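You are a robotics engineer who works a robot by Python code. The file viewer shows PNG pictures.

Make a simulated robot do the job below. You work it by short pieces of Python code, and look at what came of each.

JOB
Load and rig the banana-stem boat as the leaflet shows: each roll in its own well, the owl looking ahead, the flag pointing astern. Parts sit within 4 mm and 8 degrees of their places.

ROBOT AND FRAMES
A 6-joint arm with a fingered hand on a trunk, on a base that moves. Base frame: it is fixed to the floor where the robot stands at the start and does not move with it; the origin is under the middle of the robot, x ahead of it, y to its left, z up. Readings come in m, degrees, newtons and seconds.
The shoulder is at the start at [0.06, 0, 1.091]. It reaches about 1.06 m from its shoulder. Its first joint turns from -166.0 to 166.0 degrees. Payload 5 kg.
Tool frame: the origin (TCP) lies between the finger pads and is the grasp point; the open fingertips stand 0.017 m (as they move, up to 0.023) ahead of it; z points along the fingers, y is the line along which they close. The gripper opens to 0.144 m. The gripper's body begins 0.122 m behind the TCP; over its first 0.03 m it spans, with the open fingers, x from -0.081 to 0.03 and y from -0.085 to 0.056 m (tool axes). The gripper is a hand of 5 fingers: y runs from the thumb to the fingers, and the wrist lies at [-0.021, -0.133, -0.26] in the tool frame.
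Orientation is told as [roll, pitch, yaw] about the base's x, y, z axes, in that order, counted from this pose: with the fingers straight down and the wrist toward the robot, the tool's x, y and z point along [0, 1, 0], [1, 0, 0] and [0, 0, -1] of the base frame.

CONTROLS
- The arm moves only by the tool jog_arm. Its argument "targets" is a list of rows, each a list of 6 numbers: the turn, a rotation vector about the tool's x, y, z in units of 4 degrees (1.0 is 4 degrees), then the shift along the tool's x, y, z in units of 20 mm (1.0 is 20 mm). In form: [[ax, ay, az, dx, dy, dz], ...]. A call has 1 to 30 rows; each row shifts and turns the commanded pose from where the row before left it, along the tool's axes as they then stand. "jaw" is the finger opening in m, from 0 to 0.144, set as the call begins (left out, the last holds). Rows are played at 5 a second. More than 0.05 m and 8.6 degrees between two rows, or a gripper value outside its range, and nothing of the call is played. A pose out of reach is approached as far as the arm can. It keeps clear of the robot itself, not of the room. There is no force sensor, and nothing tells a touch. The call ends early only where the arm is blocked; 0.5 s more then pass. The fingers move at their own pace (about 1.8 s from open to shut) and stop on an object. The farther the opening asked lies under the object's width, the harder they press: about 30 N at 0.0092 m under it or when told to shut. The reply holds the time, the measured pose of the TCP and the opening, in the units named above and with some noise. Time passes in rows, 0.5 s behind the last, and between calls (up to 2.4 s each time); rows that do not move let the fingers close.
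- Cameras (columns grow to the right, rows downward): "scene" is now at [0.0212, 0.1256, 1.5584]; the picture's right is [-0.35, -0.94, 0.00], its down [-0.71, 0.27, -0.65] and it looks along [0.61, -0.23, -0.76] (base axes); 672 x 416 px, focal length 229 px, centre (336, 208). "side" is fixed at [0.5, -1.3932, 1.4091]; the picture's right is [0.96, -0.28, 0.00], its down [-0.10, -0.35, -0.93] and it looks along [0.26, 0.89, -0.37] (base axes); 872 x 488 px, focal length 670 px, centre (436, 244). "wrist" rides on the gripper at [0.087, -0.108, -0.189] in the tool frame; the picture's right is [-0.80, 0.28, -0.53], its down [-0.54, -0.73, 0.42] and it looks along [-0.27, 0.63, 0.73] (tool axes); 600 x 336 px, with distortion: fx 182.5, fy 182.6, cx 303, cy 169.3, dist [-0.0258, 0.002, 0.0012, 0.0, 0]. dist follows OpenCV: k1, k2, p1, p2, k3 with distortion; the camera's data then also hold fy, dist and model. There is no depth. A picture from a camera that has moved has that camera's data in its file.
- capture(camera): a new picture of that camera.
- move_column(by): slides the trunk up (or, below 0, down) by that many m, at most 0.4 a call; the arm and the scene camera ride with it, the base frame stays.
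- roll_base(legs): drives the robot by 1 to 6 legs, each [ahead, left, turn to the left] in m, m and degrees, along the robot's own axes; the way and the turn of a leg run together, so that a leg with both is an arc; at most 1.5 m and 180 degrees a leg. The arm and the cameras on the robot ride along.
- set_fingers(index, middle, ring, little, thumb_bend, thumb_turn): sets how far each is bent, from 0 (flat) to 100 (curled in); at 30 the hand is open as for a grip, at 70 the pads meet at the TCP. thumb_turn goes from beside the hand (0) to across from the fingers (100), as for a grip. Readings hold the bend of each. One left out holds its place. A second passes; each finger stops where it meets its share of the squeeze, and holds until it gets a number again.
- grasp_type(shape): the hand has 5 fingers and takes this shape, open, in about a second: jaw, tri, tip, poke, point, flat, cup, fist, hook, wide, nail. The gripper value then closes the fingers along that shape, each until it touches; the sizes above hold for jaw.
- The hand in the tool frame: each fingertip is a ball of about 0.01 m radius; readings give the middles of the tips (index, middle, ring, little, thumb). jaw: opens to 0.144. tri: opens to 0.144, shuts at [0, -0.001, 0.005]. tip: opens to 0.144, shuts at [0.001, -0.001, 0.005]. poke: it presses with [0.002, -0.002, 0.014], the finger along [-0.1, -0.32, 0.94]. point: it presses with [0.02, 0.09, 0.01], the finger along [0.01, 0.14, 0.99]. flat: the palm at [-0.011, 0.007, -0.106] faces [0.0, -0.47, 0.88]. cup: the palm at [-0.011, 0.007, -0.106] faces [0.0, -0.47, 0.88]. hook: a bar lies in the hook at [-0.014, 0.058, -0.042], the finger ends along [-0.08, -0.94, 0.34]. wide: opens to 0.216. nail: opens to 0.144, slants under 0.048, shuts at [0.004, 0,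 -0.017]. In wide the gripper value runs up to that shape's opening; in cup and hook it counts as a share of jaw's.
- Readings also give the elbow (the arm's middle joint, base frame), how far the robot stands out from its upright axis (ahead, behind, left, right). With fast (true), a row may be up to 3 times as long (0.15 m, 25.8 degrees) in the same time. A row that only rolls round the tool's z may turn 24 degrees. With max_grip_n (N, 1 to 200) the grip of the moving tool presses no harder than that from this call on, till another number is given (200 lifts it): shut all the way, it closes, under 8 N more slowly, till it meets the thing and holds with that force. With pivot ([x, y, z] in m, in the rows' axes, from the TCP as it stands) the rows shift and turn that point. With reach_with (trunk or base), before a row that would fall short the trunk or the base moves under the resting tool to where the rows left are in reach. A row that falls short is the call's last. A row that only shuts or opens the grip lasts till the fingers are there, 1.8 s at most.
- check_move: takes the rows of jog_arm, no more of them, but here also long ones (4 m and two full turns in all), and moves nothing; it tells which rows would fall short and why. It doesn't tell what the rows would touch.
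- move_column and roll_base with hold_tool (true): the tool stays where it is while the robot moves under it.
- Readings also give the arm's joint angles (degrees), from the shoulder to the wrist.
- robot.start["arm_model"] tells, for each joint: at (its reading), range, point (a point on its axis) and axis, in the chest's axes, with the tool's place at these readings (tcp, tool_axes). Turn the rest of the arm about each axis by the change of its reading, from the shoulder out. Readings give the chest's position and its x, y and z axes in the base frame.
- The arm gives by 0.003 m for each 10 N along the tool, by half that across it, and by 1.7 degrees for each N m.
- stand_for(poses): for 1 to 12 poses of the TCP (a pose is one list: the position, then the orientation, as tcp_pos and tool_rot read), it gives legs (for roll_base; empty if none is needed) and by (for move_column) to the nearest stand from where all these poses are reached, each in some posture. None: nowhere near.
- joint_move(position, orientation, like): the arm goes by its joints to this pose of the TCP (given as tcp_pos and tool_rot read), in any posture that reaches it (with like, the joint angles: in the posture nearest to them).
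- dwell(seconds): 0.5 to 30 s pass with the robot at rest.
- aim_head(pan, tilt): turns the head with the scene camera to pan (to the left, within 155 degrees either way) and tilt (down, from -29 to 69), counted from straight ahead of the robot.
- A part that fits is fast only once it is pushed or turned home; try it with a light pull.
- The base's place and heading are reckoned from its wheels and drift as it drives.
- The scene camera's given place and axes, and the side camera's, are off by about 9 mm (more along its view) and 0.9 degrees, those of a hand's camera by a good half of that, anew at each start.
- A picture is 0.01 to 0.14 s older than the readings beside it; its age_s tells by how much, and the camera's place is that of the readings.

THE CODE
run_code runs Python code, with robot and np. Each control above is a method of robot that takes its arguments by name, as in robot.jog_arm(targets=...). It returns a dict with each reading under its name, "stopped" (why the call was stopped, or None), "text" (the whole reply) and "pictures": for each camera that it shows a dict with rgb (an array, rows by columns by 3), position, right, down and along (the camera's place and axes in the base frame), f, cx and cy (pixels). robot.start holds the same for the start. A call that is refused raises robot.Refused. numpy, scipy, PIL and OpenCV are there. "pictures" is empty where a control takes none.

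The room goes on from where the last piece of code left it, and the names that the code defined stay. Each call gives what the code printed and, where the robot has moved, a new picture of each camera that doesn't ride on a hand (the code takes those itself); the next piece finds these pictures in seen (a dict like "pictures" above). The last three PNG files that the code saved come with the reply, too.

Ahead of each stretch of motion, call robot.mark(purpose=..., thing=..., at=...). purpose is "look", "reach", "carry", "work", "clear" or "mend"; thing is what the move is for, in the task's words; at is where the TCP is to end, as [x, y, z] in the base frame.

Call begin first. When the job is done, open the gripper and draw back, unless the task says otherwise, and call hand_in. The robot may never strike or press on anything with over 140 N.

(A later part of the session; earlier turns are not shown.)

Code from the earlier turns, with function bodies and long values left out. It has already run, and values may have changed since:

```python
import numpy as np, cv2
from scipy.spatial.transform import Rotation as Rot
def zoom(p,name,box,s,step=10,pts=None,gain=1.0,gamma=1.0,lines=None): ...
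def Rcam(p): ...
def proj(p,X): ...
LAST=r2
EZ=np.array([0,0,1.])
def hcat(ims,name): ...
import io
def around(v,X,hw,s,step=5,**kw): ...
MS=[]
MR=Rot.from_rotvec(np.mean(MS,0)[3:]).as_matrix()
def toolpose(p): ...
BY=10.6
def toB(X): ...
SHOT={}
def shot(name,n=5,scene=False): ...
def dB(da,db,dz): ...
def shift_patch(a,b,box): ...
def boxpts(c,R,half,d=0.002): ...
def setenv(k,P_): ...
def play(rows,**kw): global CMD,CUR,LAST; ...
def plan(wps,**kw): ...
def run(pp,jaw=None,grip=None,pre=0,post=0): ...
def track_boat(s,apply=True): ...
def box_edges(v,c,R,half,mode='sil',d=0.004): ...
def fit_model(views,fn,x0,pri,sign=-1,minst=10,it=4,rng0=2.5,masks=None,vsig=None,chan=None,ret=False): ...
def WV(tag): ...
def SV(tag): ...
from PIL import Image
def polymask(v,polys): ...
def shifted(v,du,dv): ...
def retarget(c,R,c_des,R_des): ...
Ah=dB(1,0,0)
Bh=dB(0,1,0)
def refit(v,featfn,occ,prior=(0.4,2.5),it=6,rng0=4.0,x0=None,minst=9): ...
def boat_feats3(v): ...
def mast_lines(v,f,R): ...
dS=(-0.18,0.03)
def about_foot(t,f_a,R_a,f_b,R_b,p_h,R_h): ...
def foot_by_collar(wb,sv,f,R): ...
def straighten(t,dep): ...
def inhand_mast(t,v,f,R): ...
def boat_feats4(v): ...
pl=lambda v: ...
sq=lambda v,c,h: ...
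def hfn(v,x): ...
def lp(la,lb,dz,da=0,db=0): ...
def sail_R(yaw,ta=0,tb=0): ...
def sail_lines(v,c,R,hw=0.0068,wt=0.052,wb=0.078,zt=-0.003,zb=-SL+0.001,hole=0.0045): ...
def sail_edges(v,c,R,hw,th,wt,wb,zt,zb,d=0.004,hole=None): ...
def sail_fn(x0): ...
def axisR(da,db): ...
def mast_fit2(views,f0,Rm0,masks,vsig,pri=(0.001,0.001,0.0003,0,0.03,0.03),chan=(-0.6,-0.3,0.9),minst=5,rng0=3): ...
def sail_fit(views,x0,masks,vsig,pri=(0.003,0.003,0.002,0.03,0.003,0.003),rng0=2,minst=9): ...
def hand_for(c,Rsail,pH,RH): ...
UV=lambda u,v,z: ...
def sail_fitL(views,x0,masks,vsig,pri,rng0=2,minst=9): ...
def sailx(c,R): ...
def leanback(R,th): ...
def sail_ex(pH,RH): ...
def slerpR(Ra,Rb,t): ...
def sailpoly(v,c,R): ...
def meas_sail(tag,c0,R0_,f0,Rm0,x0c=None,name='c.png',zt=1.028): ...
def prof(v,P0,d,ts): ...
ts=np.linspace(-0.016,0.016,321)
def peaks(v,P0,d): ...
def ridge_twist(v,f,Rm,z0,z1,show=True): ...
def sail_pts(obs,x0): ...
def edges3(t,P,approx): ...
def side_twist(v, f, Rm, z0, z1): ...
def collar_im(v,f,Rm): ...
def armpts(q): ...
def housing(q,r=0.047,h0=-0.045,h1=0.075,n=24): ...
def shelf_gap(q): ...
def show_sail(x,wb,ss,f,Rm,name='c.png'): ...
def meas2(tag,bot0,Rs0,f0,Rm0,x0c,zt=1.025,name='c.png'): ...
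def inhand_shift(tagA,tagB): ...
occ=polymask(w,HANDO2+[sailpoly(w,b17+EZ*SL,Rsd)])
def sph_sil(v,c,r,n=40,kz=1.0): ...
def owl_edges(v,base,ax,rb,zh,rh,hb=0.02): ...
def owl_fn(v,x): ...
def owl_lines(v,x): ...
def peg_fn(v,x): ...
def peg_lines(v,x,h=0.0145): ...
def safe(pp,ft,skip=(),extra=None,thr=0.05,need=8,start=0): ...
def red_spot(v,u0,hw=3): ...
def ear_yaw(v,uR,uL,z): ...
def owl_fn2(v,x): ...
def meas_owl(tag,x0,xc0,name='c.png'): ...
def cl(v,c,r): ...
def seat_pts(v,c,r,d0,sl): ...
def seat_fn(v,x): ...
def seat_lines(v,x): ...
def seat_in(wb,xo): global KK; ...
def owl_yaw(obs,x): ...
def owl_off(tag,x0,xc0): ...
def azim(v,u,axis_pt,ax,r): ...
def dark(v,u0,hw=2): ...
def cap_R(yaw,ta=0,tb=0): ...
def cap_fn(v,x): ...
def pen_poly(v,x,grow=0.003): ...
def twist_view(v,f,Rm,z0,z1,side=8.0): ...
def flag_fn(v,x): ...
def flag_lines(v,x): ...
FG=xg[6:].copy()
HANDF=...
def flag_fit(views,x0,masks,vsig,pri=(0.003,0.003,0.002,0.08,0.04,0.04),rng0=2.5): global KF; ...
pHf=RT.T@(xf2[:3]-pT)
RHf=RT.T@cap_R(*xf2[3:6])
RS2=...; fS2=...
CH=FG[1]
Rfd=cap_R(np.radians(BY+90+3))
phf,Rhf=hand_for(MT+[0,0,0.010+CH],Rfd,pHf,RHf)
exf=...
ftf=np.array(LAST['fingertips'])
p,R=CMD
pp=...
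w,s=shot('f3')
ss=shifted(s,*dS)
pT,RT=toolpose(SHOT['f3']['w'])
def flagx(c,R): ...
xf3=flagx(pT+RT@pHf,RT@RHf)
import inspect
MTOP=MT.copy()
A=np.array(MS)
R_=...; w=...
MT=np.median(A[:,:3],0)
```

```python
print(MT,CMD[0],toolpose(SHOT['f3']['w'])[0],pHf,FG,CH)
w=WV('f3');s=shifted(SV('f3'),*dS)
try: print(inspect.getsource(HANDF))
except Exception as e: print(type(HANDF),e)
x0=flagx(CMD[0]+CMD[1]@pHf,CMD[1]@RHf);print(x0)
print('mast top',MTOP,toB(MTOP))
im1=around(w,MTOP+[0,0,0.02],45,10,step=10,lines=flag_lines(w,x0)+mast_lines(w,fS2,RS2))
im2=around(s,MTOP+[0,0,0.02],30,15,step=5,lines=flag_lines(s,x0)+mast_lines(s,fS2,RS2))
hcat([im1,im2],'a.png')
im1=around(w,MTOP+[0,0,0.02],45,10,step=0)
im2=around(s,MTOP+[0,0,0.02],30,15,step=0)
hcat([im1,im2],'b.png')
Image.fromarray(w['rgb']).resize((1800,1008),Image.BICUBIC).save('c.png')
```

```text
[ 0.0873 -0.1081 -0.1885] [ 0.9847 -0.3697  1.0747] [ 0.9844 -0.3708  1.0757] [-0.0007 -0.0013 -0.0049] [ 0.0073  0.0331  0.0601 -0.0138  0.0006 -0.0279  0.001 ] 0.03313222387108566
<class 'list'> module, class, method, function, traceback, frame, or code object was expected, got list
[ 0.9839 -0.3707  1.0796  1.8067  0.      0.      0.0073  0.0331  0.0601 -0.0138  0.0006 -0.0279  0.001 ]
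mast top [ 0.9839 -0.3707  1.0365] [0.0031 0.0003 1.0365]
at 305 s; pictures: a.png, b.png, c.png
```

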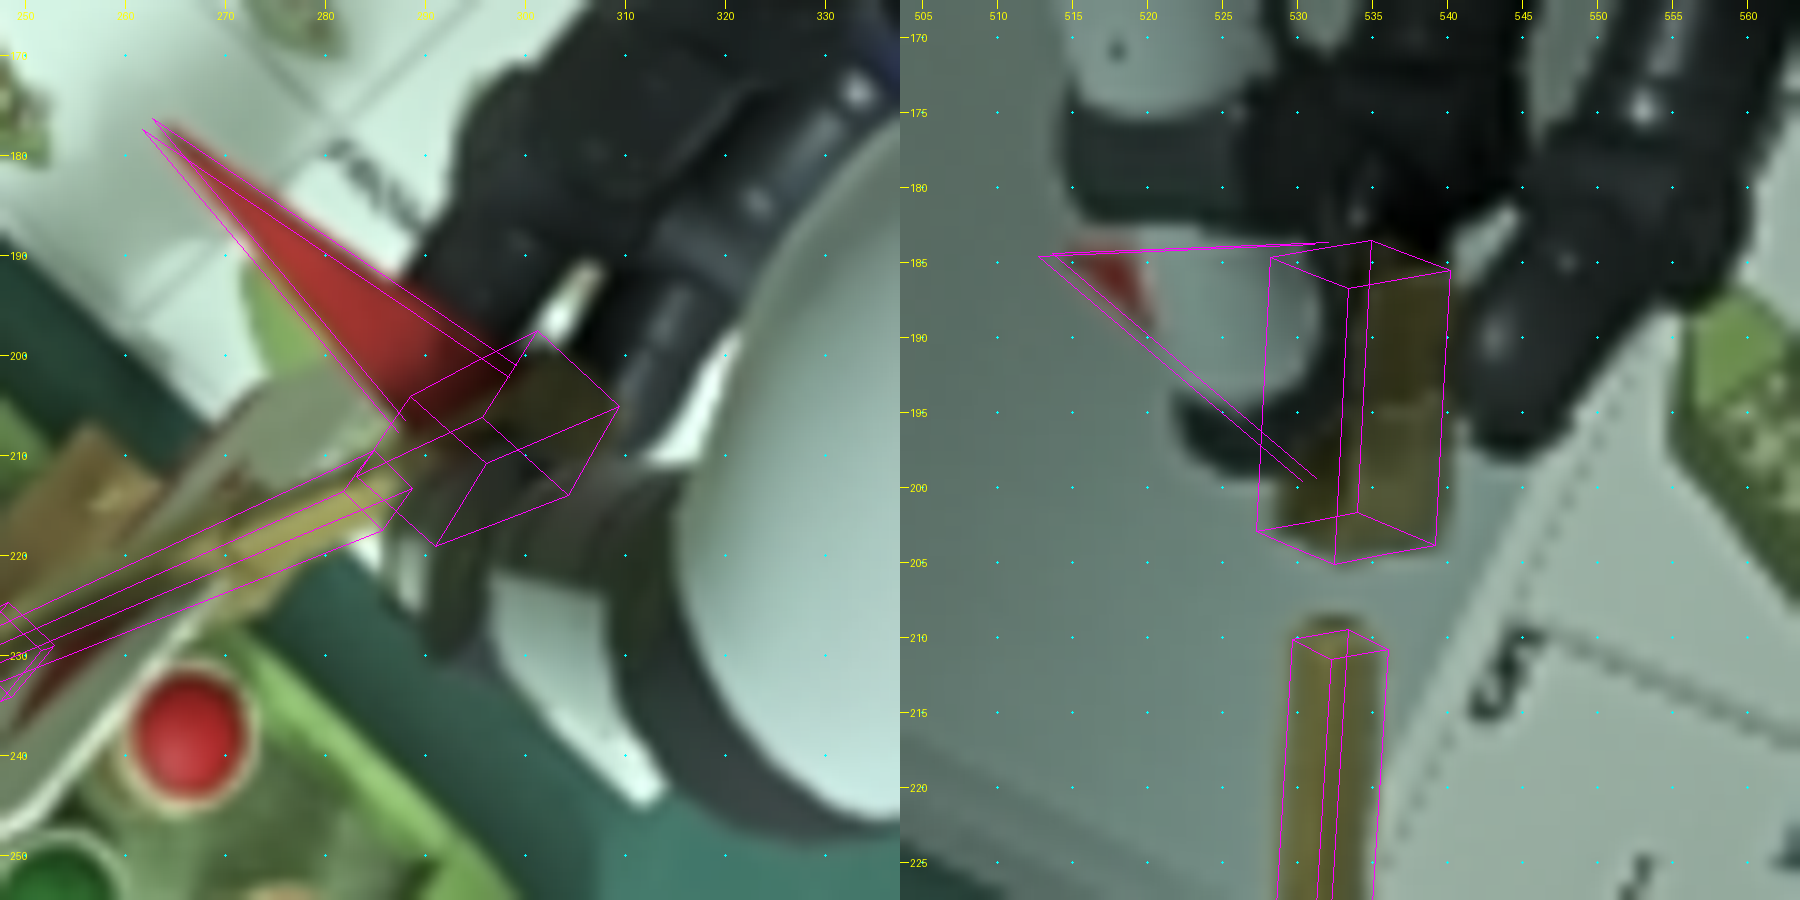

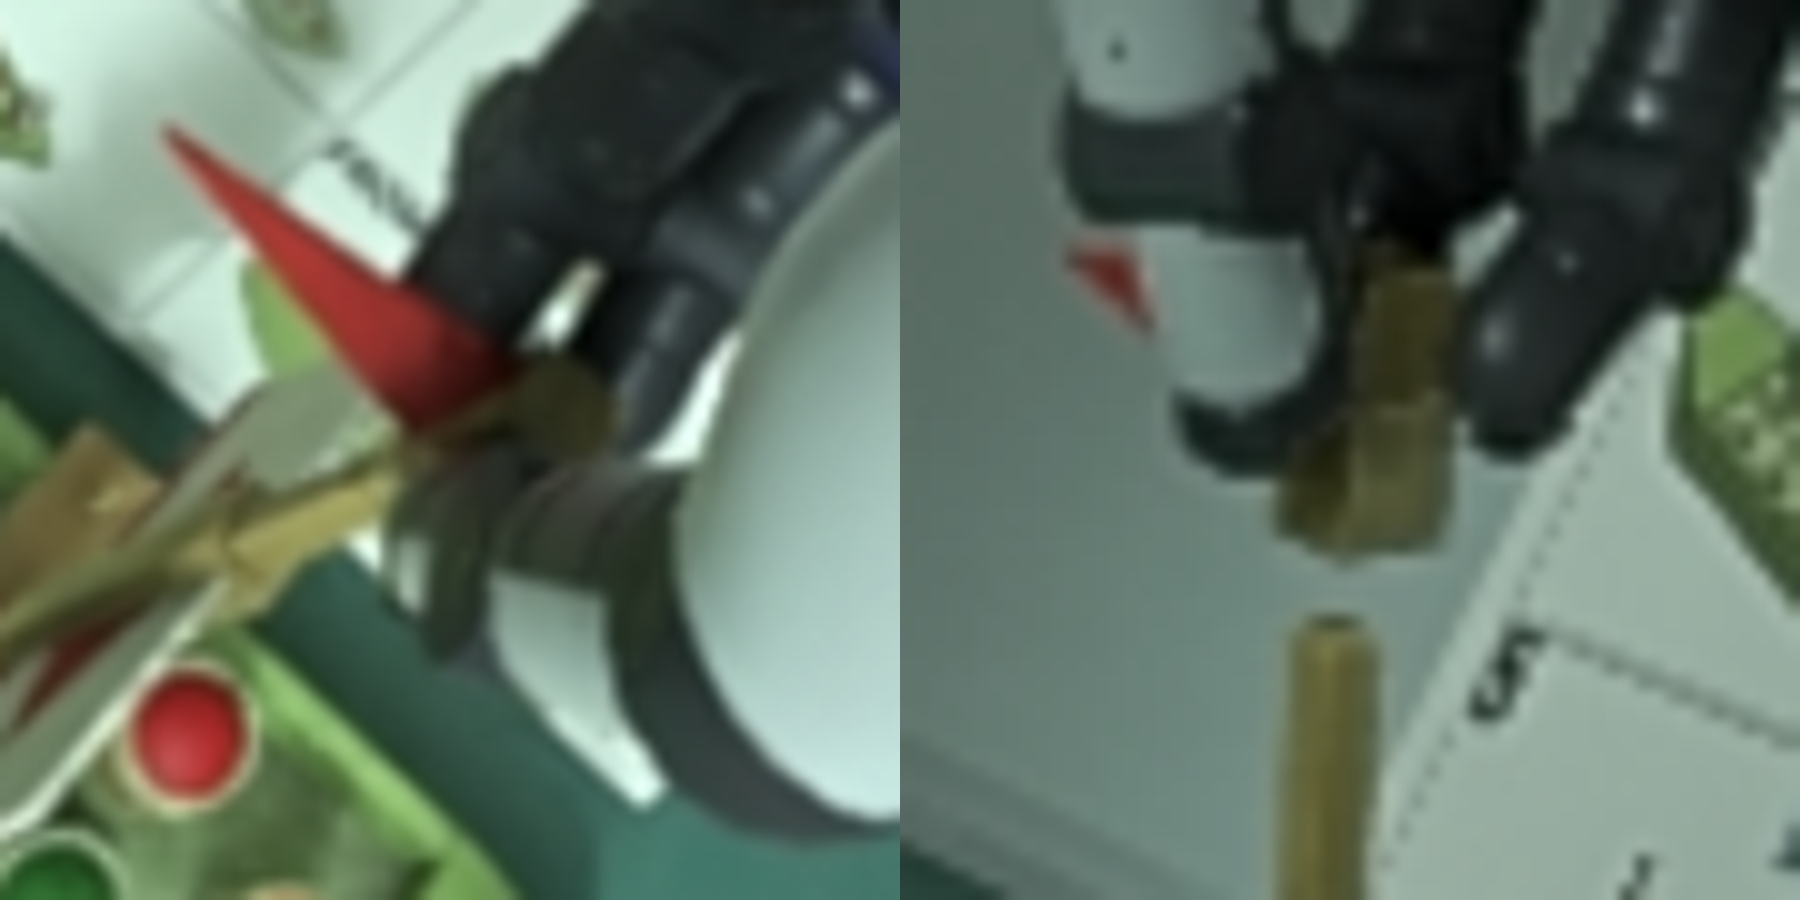

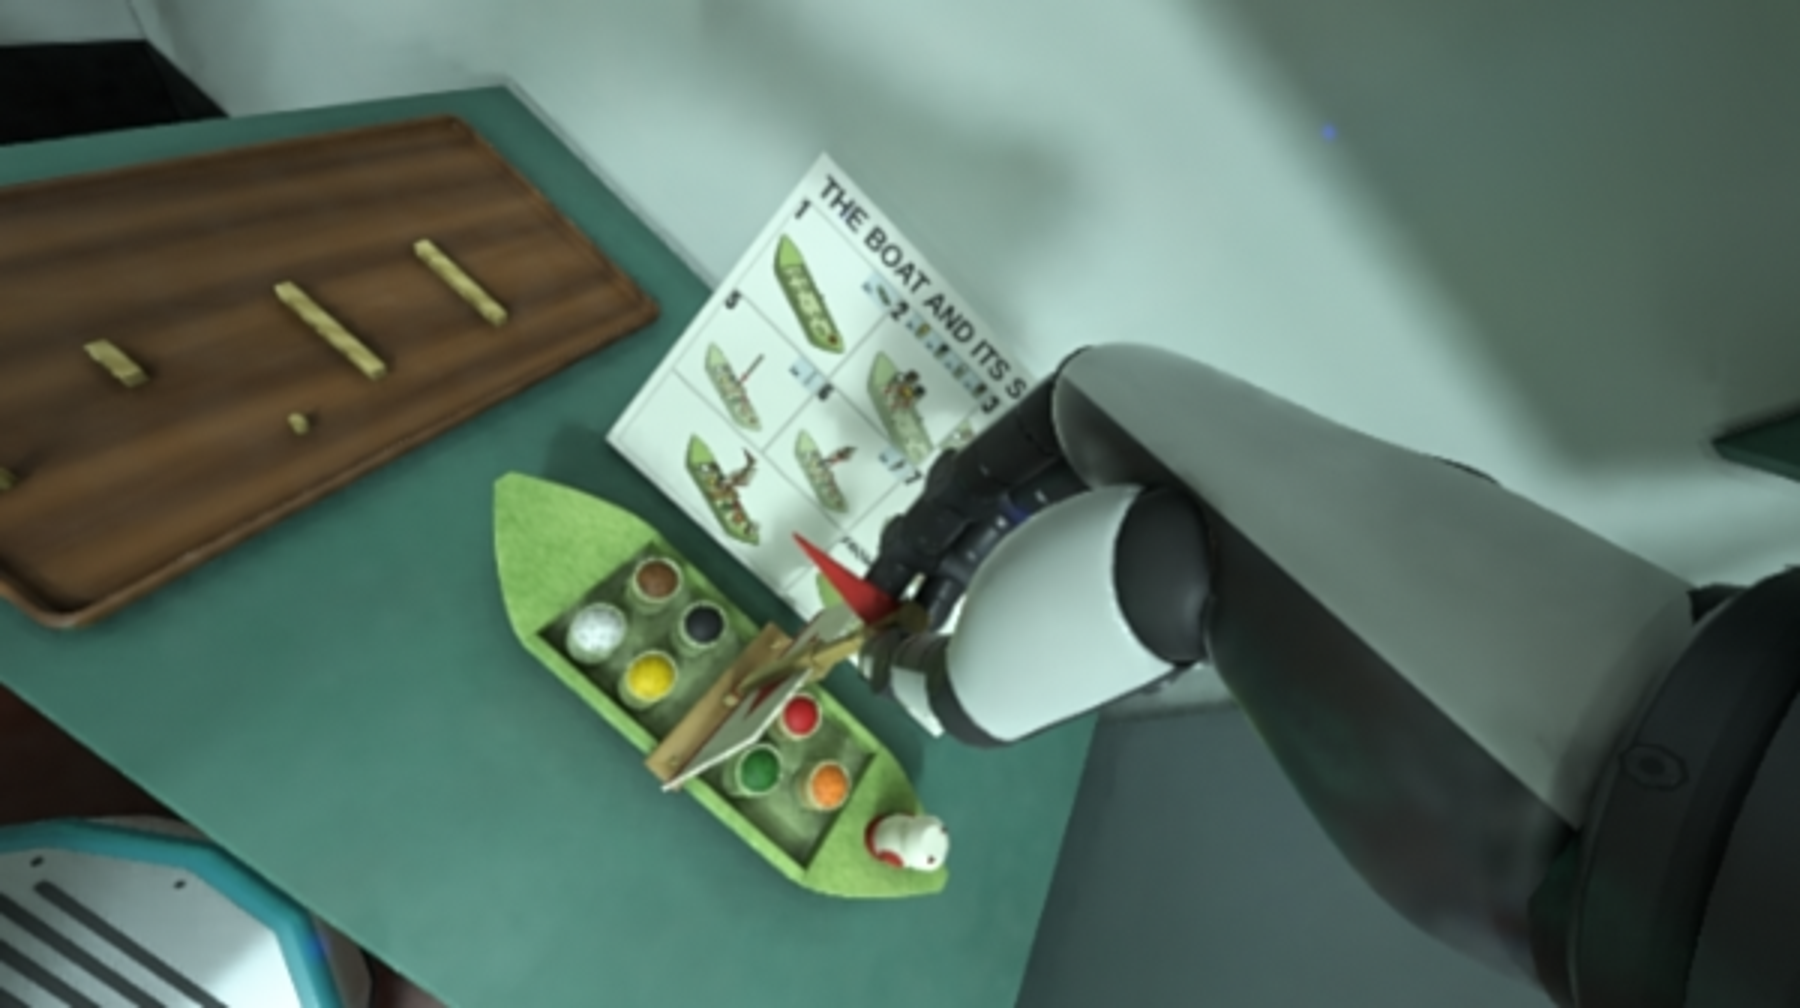

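```python
print(HANDF)
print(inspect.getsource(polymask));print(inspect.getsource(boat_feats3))
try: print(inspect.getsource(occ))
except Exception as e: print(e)
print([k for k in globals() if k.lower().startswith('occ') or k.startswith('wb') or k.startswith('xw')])
w,s=shot('f3b',n=12)
s=shifted(s,*dS)
track_boat(SHOT['f3b']['s'],apply=False)
```

```text
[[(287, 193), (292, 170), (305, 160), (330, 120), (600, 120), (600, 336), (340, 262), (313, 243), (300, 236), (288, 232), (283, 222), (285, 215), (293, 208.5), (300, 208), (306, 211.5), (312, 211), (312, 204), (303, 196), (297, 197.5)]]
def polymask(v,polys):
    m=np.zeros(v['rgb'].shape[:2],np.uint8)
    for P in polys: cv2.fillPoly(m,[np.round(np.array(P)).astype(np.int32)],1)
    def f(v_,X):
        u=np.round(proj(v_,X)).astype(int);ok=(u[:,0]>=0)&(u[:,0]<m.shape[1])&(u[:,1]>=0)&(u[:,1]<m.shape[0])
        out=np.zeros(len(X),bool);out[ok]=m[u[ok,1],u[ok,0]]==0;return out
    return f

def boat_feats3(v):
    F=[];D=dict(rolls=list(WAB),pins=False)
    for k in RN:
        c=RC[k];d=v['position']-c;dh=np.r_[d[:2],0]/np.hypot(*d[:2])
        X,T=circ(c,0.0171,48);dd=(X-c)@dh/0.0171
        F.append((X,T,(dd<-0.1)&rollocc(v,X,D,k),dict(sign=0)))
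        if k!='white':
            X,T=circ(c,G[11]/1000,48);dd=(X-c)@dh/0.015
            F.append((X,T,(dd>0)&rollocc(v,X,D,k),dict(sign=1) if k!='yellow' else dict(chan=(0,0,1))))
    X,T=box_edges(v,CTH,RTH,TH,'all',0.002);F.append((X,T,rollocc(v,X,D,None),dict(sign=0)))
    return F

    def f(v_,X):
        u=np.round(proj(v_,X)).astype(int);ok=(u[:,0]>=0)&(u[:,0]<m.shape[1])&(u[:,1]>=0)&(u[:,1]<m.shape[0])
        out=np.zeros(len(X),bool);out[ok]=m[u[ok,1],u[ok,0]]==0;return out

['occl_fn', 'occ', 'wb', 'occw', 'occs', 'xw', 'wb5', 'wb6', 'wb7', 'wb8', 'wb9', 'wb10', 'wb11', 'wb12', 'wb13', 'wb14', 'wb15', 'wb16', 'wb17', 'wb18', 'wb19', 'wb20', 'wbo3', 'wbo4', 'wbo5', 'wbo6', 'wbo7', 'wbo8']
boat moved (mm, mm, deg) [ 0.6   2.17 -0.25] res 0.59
at 305 s; pictures: none, as the robot has not moved
```

```python
sailpoly=[(218,262),(222,250),(262,218),(272,203),(286,199),(290,212),(270,232),(250,250),(224,266)]
occF=polymask(w,HANDF+[sailpoly])
wf,xwf,pts=refit(w,boat_feats3,occF)
zoom(wf,'a.png',(170,160,330,300),8,step=10,pts=pts,lines=mast_lines(wf,fS2,RS2)+flag_lines(wf,x0))
```

```text
view corr [ 0.02  0.1   0.26 -2.41  0.05  1.04] [7, 24, 0, 24, 22, 20, 22, 9, 11, 150] 0.2
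at 305 s; pictures: a.png
```

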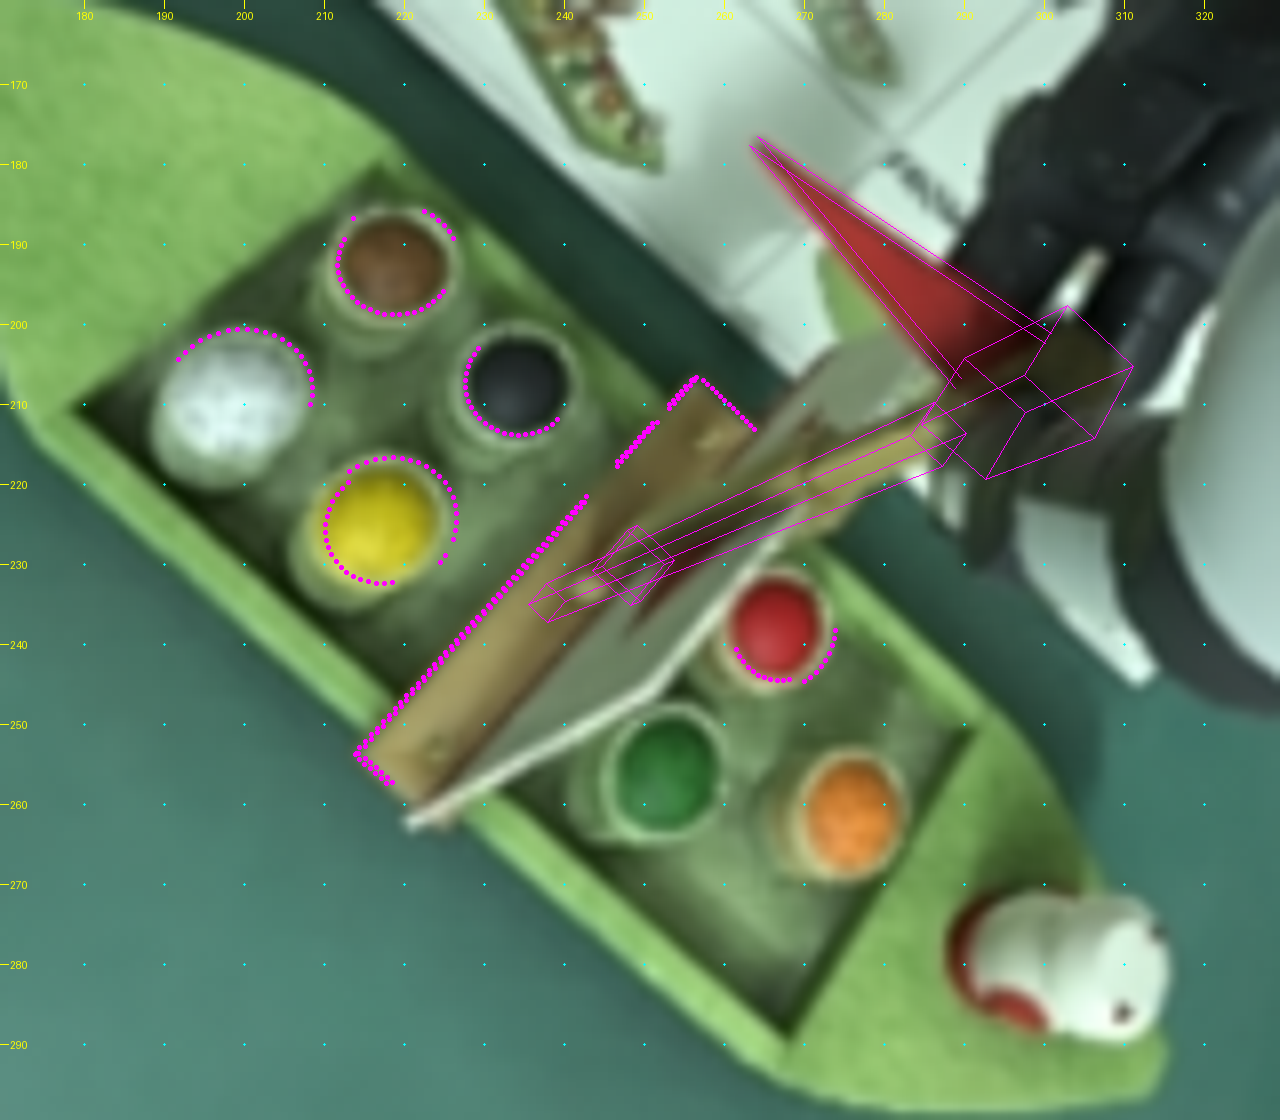

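```python
class NB(io.BytesIO): name='x.png'
box=(262,192,318,232)
im1=zoom(wf,NB(),box,32,step=5,gamma=0.55)
im1.save('a.png')
im2=zoom(s,NB(),(518,178,550,228),24,step=5,gamma=0.7);im2.save('b.png')
```

```text
at 305 s; pictures: a.png, b.png
```

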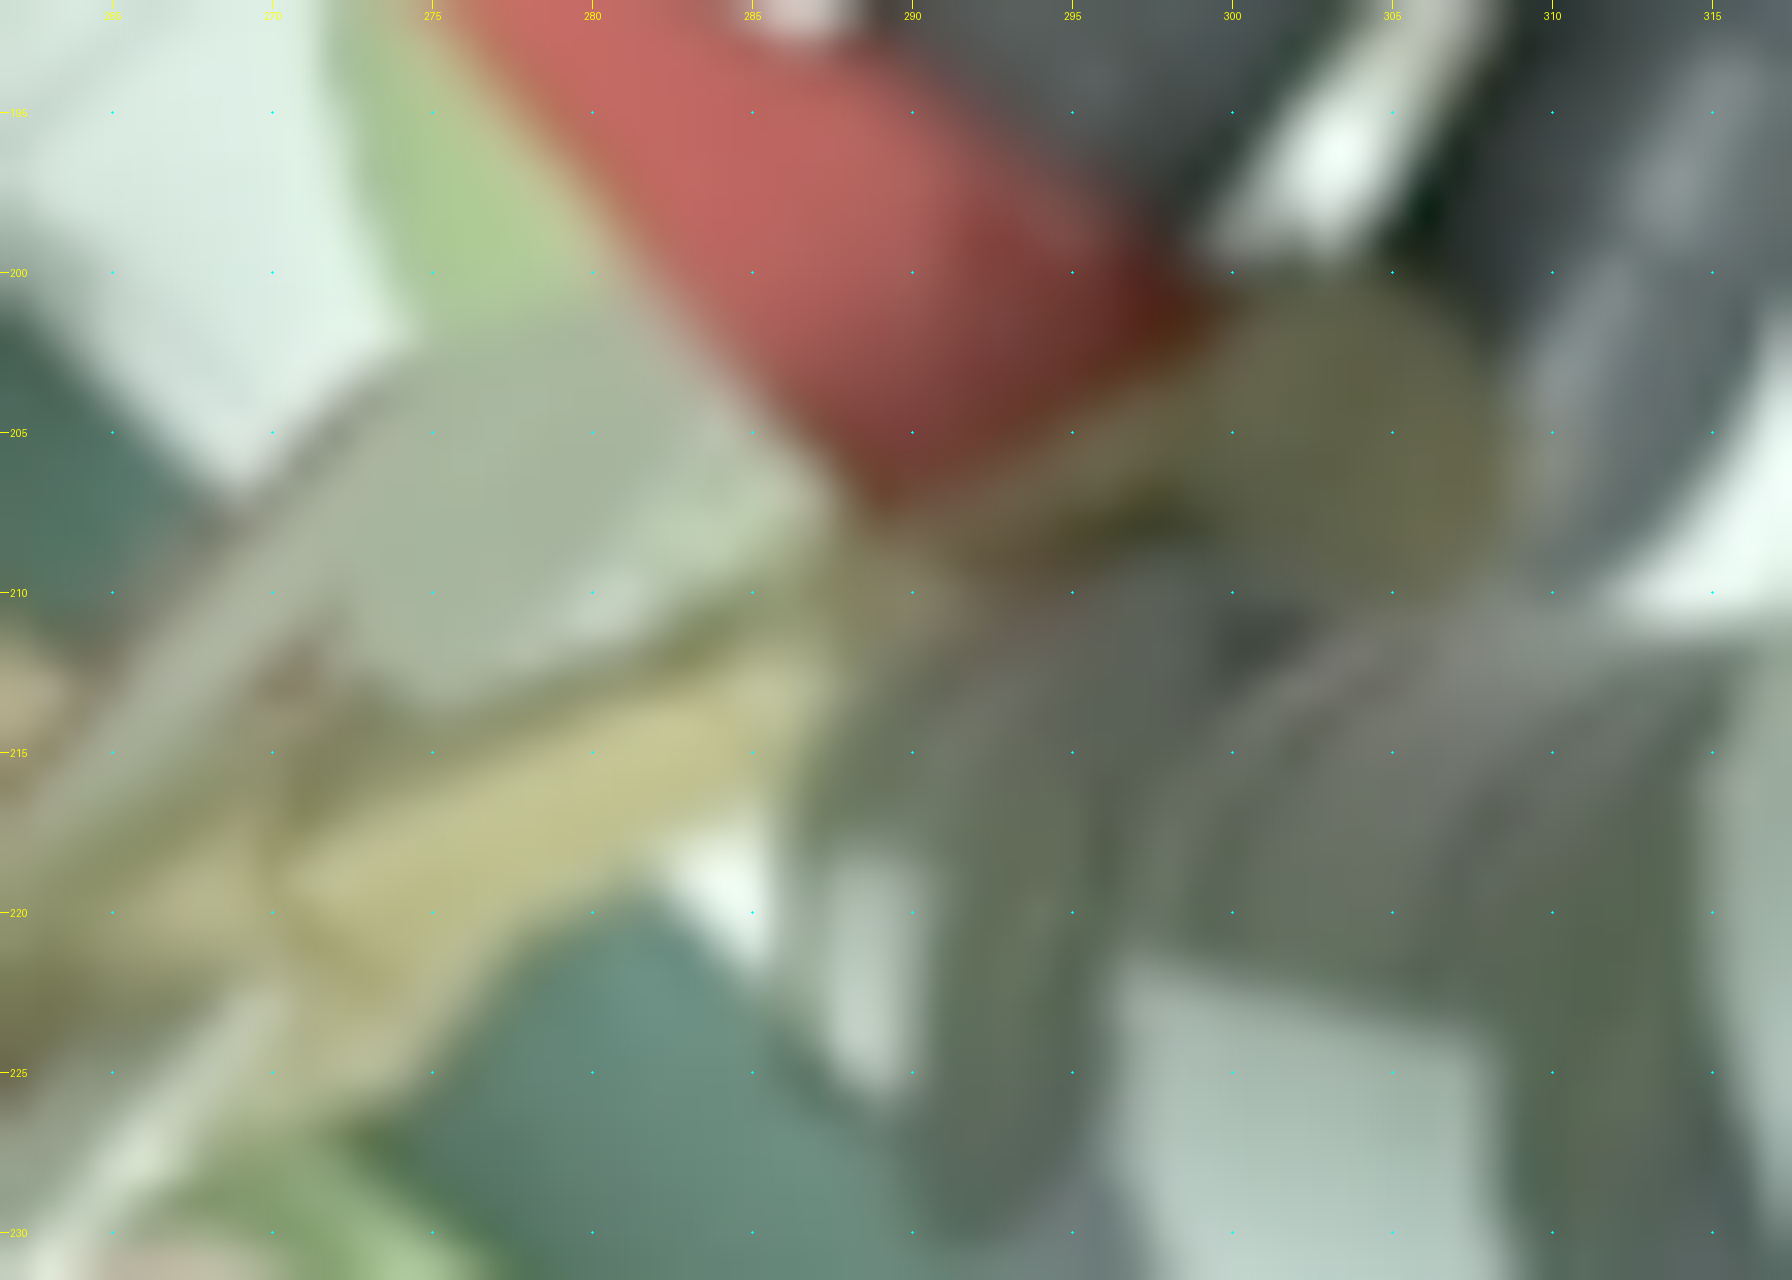

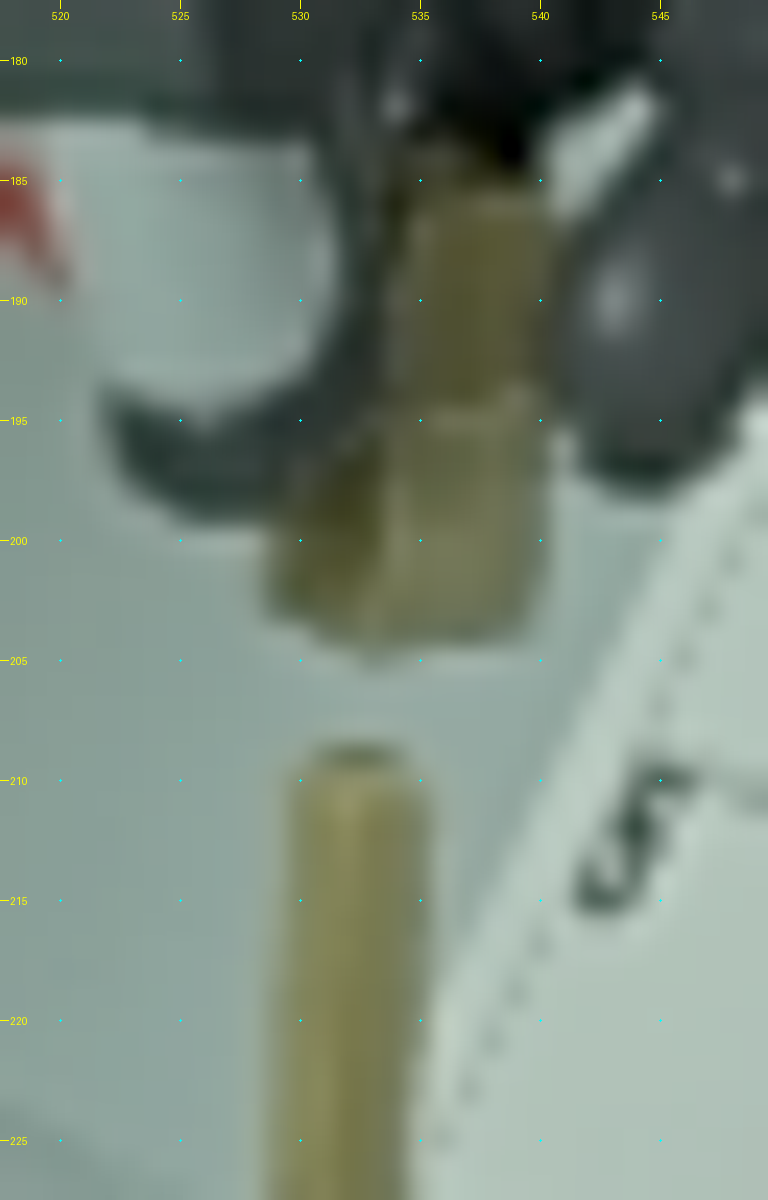

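```python
axm=-RS2[:,0]
def latdir(v,P):
    d=P-v['position'];l=np.cross(d,EZ);return l/np.linalg.norm(l)
Pm=lambda z:fS2+axm*(z-fS2[2])/axm[2]
ls=latdir(s,MTOP);lw=latdir(wf,MTOP)
print('side lat',ls@Ah,ls@Bh,'wrist lat',lw@Ah,lw@Bh, ts[0],ts[-1],len(ts))
for z in [1.0,1.01,1.02,1.025,1.03,1.048,1.05,1.052,1.055,1.058,1.065,1.07]:
    print(z,'S',peaks(s,Pm(z),ls),'| W',peaks(wf,Pm(z),lw))
for z in [1.0795]:
    print(proj(wf,Pm(z)[None]),proj(wf,(Pm(z)+lw*0.001)[None]))
```

```text
side lat 0.5828183484145202 0.8126024690778211 wrist lat 0.8926027124437595 -0.45084409471350856 -0.016 0.016 321
1.0 S [(np.float64(-8.6), 18), (np.float64(-5.6), 80), (np.float64(-0.4), 13), (np.float64(4.7), 152), (np.float64(11.0), 32), (np.float64(13.8), 42)] | W [(np.float64(-7.9), 41), (np.float64(-3.4), 66), (np.float64(-0.4), 12), (np.float64(4.5), 79)]
1.01 S [(np.float64(-5.9), 53), (np.float64(-0.9), 30), (np.float64(4.6), 108), (np.float64(7.9), 27)] | W [(np.float64(-9.5), 13), (np.float64(-6.9), 76), (np.float64(-3.7), 74), (np.float64(-0.4), 10), (np.float64(4.0), 84)]
1.02 S [(np.float64(-5.3), 48), (np.float64(-0.1), 11), (np.float64(5.5), 88), (np.float64(10.2), 24), (np.float64(12.7), 18)] | W [(np.float64(-9.7), 61), (np.float64(-6.6), 123), (np.float64(-3.4), 92), (np.float64(-0.8), 15), (np.float64(3.2), 119), (np.float64(8.9), 134)]
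1.025 S [(np.float64(-5.4), 58), (np.float64(-0.2), 14), (np.float64(5.1), 92), (np.float64(8.8), 50)] | W [(np.float64(-11.5), 33), (np.float64(-6.8), 105), (np.float64(-3.3), 94), (np.float64(2.4), 60), (np.float64(7.1), 62), (np.float64(12.6), 32)]
1.03 S [(np.float64(-5.6), 65), (np.float64(-0.2), 24), (np.float64(4.8), 86), (np.float64(7.7), 13), (np.float64(11.5), 50)] | W [(np.float64(-11.0), 30), (np.float64(-7.0), 105), (np.float64(-3.3), 88), (np.float64(1.5), 60), (np.float64(6.8), 81), (np.float64(12.3), 22), (np.float64(14.8), 75)]
1.048 S [(np.float64(-8.3), 86), (np.float64(-4.4), 14), (np.float64(-1.5), 27), (np.float64(10.9), 77)] | W [(np.float64(-14.8), 22), (np.float64(-11.8), 19), (np.float64(-8.9), 13), (np.float64(-6.1), 23), (np.float64(-0.7), 14), (np.float64(4.0), 10)]
1.05 S [(np.float64(-8.4), 86), (np.float64(-0.3), 35), (np.float64(8.0), 11), (np.float64(12.0), 82), (np.float64(14.9), 12)] | W [(np.float64(-14.2), 23), (np.float64(-11.3), 17), (np.float64(-6.1), 16), (np.float64(1.4), 10), (np.float64(9.4), 11), (np.float64(14.9), 79)]
1.052 S [(np.float64(-13.4), 14), (np.float64(-8.5), 105), (np.float64(0.0), 65), (np.float64(8.2), 11), (np.float64(12.1), 101), (np.float64(14.6), 11)] | W [(np.float64(-13.7), 22), (np.float64(-11.0), 17), (np.float64(-6.2), 18), (np.float64(0.7), 11), (np.float64(10.9), 18)]
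1.055 S [(np.float64(-5.0), 15), (np.float64(-0.3), 62), (np.float64(6.3), 10), (np.float64(11.9), 101)] | W [(np.float64(-14.4), 25), (np.float64(-11.7), 18), (np.float64(-6.1), 21), (np.float64(-3.5), 17), (np.float64(-0.2), 18), (np.float64(9.7), 16), (np.float64(13.0), 14)]
1.058 S [(np.float64(-7.1), 17), (np.float64(-4.2), 17), (np.float64(-0.3), 46), (np.float64(6.4), 13), (np.float64(11.6), 91), (np.float64(14.5), 89)] | W [(np.float64(-14.3), 16), (np.float64(-10.3), 13), (np.float64(-6.3), 24), (np.float64(-3.5), 26), (np.float64(-0.5), 26), (np.float64(8.0), 15), (np.float64(11.0), 12)]
1.065 S [(np.float64(-6.6), 85), (np.float64(-0.7), 32), (np.float64(7.4), 23), (np.float64(10.3), 32), (np.float64(13.4), 15)] | W [(np.float64(-12.4), 21), (np.float64(-9.2), 11), (np.float64(-6.7), 30), (np.float64(-3.1), 29), (np.float64(0.0), 23), (np.float64(3.2), 14), (np.float64(6.1), 46), (np.float64(10.6), 10)]
1.07 S [(np.float64(-14.7), 11), (np.float64(-11.2), 11), (np.float64(-4.5), 88), (np.float64(-0.9), 42), (np.float64(1.7), 11), (np.float64(9.3), 15), (np.float64(13.9), 63)] | W [(np.float64(-12.1), 12), (np.float64(-6.6), 28), (np.float64(5.5), 49), (np.float64(9.3), 14)]
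[[304.7987 206.0371]] [[305.1268 206.7936]]
at 305 s; pictures: none, as the robot has not moved
```

```python
def flag_fn2(v,x):
    c=x[:3];R=cap_R(*x[3:6]);hw,h,tx,tz,z0,z1,th=FG;cam=R.T@(v['position']-c)
    Xs=[];Ts=[]
    if v is s:
        X,T=box_edges(v,c-R[:,2]*(h-0.0085),R,(hw,hw,0.0085),'sil',0.001);Xs.append(X);Ts.append(T)
    else:
        a=np.radians(np.arange(0,360,10));X=c+x[6]*(np.cos(a)[:,None]*R[:,0]+np.sin(a)[:,None]*R[:,1]);T=-np.sin(a)[:,None]*R[:,0]+np.cos(a)[:,None]*R[:,1];Xs.append(X);Ts.append(T)
    for zr,sg in((z0,1),(z1,-1)):
        a=np.array([hw,0,zr]);b=np.array([tx,0,tz]);t=(b-a)/np.linalg.norm(b-a);out=np.array([-t[2],0,t[0]])*sg
        side=np.sign(cam[1])*(-1 if out@(cam-(a+b)/2)>0 else 1);tt=np.linspace(0.05,0.85,26)
        Xs.append(c+(a+tt[:,None]*(b-a)+[0,side*th,0])@R.T);Ts.append(np.tile(R@t,(26,1)))
    return np.vstack(Xs),np.vstack(Ts)
mS=polymask(s,[[(521,150),(570,150),(570,196),(534,196),(530,200.5),(521,200.5)]])
mW=polymask(wf,[[(294,204),(300,200),(301,206),(299,210),(294,210)]])
xi=np.r_[x0[:6],0.0066];xi[:3]+=ls*0.0015
xf3,sh=fit_model([wf,s],flag_fn2,xi,[0.003,0.003,0.002,0.08,0.03,0.03,0.001],sign=0,minst=7,it=6,rng0=1.5,masks=[mW,mS],vsig=[0.0003,0.0003])
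cF=xf3[:3];RF=cap_R(*xf3[3:6]);bot=cF-RF[:,2]*CH
print('yaw rel',np.degrees(xf3[3])-BY-90,'tilt a,b',np.degrees([RF[:,2]@Ah,RF[:,2]@Bh]),'top',toB(cF)*1000,'bot',toB(bot)*1000,'bot-mast ls,lw',(bot-Pm(bot[2]))@ls*1000,(bot-Pm(bot[2]))@lw*1000)
im1=zoom(wf,NB(),(258,172,318,232),16,step=5,gamma=0.55,pts=proj(wf,flag_fn2(wf,xf3)[0]),lines=mast_lines(wf,fS2,RS2))
im2=zoom(s,NB(),(508,172,558,232),16,step=5,gamma=0.7,pts=proj(s,flag_fn2(s,xf3)[0]),lines=mast_lines(s,fS2,RS2));hcat([im1,im2],'a.png')
```

```text
fit [ 0.9848 -0.3704  1.079   1.8255  0.003  -0.0223  0.0067] sd [0.0004 0.0004 0.0004 0.0103 0.0113 0.0149 0.0002] n [71, 57] res 0.16 view shifts [[-0.4, 0.1, -0.3], [0.4, -0.1, 0.3]]
yaw rel 4.0594921361429925 tilt a,b [-0.0632 -1.2894] top [   2.9191    1.2265 1078.9841] bot [   2.956     1.9721 1045.8603] bot-mast ls,lw 1.1902413103536116 -0.9172494466749698
at 305 s; pictures: a.png
```

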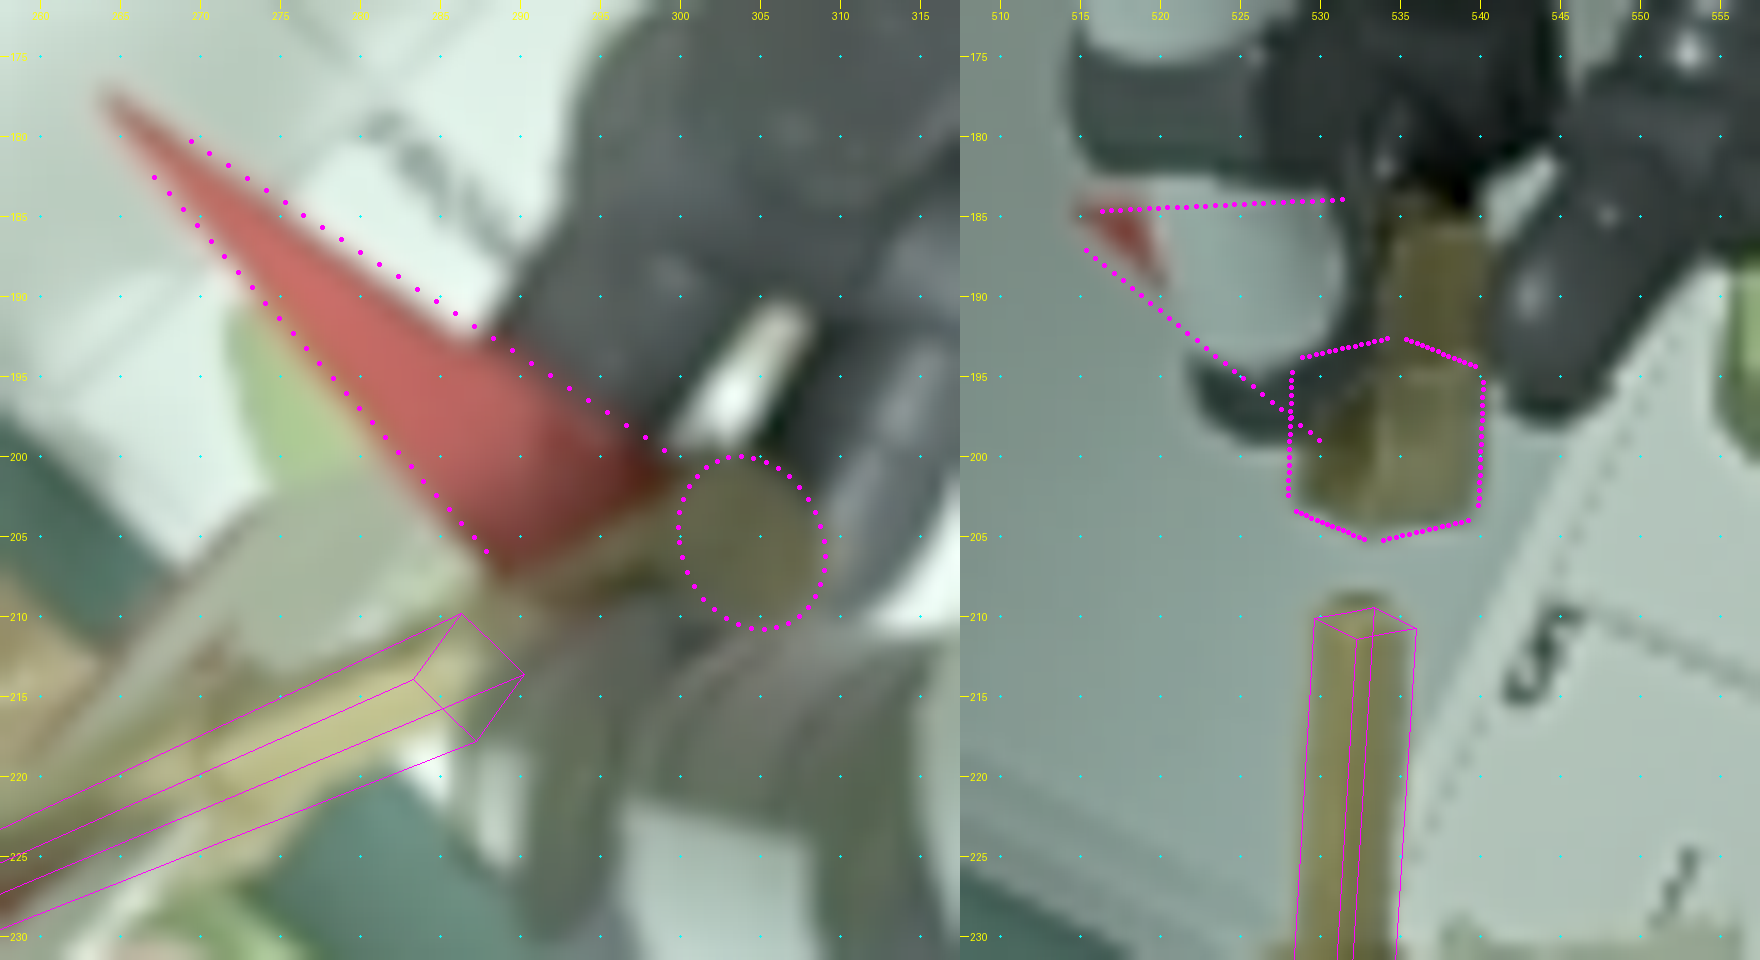

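```python
d=np.linalg.solve(np.array([ls[:2],lw[:2]]),np.array([-0.0020,-0.0005]));d=np.r_[d,-0.006];print(dB(d)*1000 if False else (d@Ah*1000,d@Bh*1000))
Q=Rot.from_euler('z',-1.2,degrees=True).as_matrix()
p1,R1=retarget(bot,RF,bot+d,Q@RF)
print(p1,CMD[0])
pp=[(CMD[0]+(p1-CMD[0])*np.array([a,a,b]),slerpR(CMD[1],R1,a)) for a,b in[(0.5,0.3),(0.9,0.7),(1,1)]]
```

```text
(np.float64(-1.3237535031148726), np.float64(-1.511799700782111))
[ 0.983  -0.3687  1.0687] [ 0.9847 -0.3697  1.0747]
at 305 s; pictures: none, as the robot has not moved
```

```python
robot.mark(purpose='carry',thing='flag',at=[float(p1[0]),float(p1[1]),1.047])
run(pp)
w,s=shot('f4',n=10);s=shifted(s,*dS)
wf,xwf,pts=refit(w,boat_feats3,occF,x0=xwf)
for z in [1.005,1.01,1.02,1.025,1.03,1.043,1.045,1.047,1.05,1.053]:
    print(z,'S',[(float(a),b) for a,b in peaks(s,Pm(z),ls)],'| W',[(float(a),b) for a,b in peaks(wf,Pm(z),lw)])
print(np.array(LAST['fingertips']).round(4)[[0,1,4]])
print(shift_patch(SHOT['f3b']['w']['rgb'],SHOT['f4']['w']['rgb'],(286,196,312,212)))
im1=zoom(wf,NB(),(258,172,318,232),16,step=5,gamma=0.55)
im2=zoom(s,NB(),(508,172,558,232),16,step=5,gamma=0.7);hcat([im1,im2],'a.png')
```

```text
t 306.4 cmd [ 0.983  -0.3687  1.0687] pic-cmd [ 0.1 -0.3  0.2] read-cmd [ 0.2  0.6 -0.5] drot [-0.1   0.28  0.28] w 0.0082 stopped None q [ 28.2  13.3  95.   15.3  54.7 -70.9] chest z 1.0907
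  view corr [ 0.09  0.02  0.14 -1.29  1.2   0.9 ] [4, 24, 0, 24, 22, 20, 22, 9, 12, 157] 0.2
1.005 S [(-5.8, 62), (-0.8, 22), (4.7, 122)] | W [(-7.1, 57), (-3.6, 85), (-0.5, 11), (4.4, 73)]
1.01 S [(-5.8, 53), (-0.9, 28), (4.6, 108), (7.9, 27)] | W [(-9.4, 11), (-6.7, 71), (-3.6, 85), (-0.3, 11), (4.1, 73), (12.4, 31)]
1.02 S [(-5.4, 47), (-0.1, 13), (5.5, 89), (10.2, 25), (12.7, 19)] | W [(-9.8, 54), (-6.5, 114), (-3.3, 85), (2.7, 59), (7.0, 65), (10.0, 28), (13.3, 34)]
1.025 S [(-5.4, 59), (-0.2, 12), (5.1, 93), (8.8, 48)] | W [(-12.0, 25), (-7.1, 64), (-2.6, 59), (0.5, 81), (6.9, 65), (11.3, 59)]
1.03 S [(-5.6, 64), (-0.2, 23), (4.8, 85), (7.5, 13), (11.4, 48)] | W [(-12.3, 51), (-7.7, 62), (0.3, 31), (5.0, 12), (10.2, 17)]
1.043 S [(-13.9, 11), (-11.2, 70), (-3.0, 66), (6.7, 13), (9.3, 93), (13.5, 10)] | W [(-14.4, 22), (-11.2, 15), (-6.5, 24), (-1.6, 16), (7.8, 10), (12.0, 17)]
1.045 S [(-11.2, 68), (-3.0, 47), (6.5, 11), (9.2, 90), (13.6, 13)] | W [(-13.7, 22), (-10.8, 16), (-6.4, 25), (-3.8, 24), (-0.6, 19), (9.8, 15)]
1.047 S [(-11.9, 39), (-8.3, 29), (-1.5, 35), (6.6, 10), (9.2, 82)] | W [(-14.6, 21), (-12.0, 16), (-9.4, 13), (-6.4, 26), (-3.6, 23), (-1.0, 22), (8.9, 15), (12.2, 15)]
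1.05 S [(-8.7, 45), (-6.1, 26), (-3.0, 30), (5.3, 10), (9.4, 80), (13.5, 29)] | W [(-13.8, 15), (-10.5, 14), (-6.5, 30), (-3.5, 31), (-0.6, 27), (7.8, 14), (10.6, 12)]
1.053 S [(-6.8, 19), (-1.9, 29), (5.1, 14), (9.0, 22), (12.0, 77)] | W [(-14.2, 11), (-11.2, 12), (-6.8, 33), (-3.3, 37), (-0.6, 31), (6.9, 19), (11.9, 11)]
[[ 0.0119  0.0127  0.0043]
 [-0.0114  0.0132  0.0063]
 [ 0.0003 -0.0158  0.003 ]]
(array([-0.15,  0.28], dtype=float32), 0.962)
at 306 s; pictures: scene, side, a.png
```

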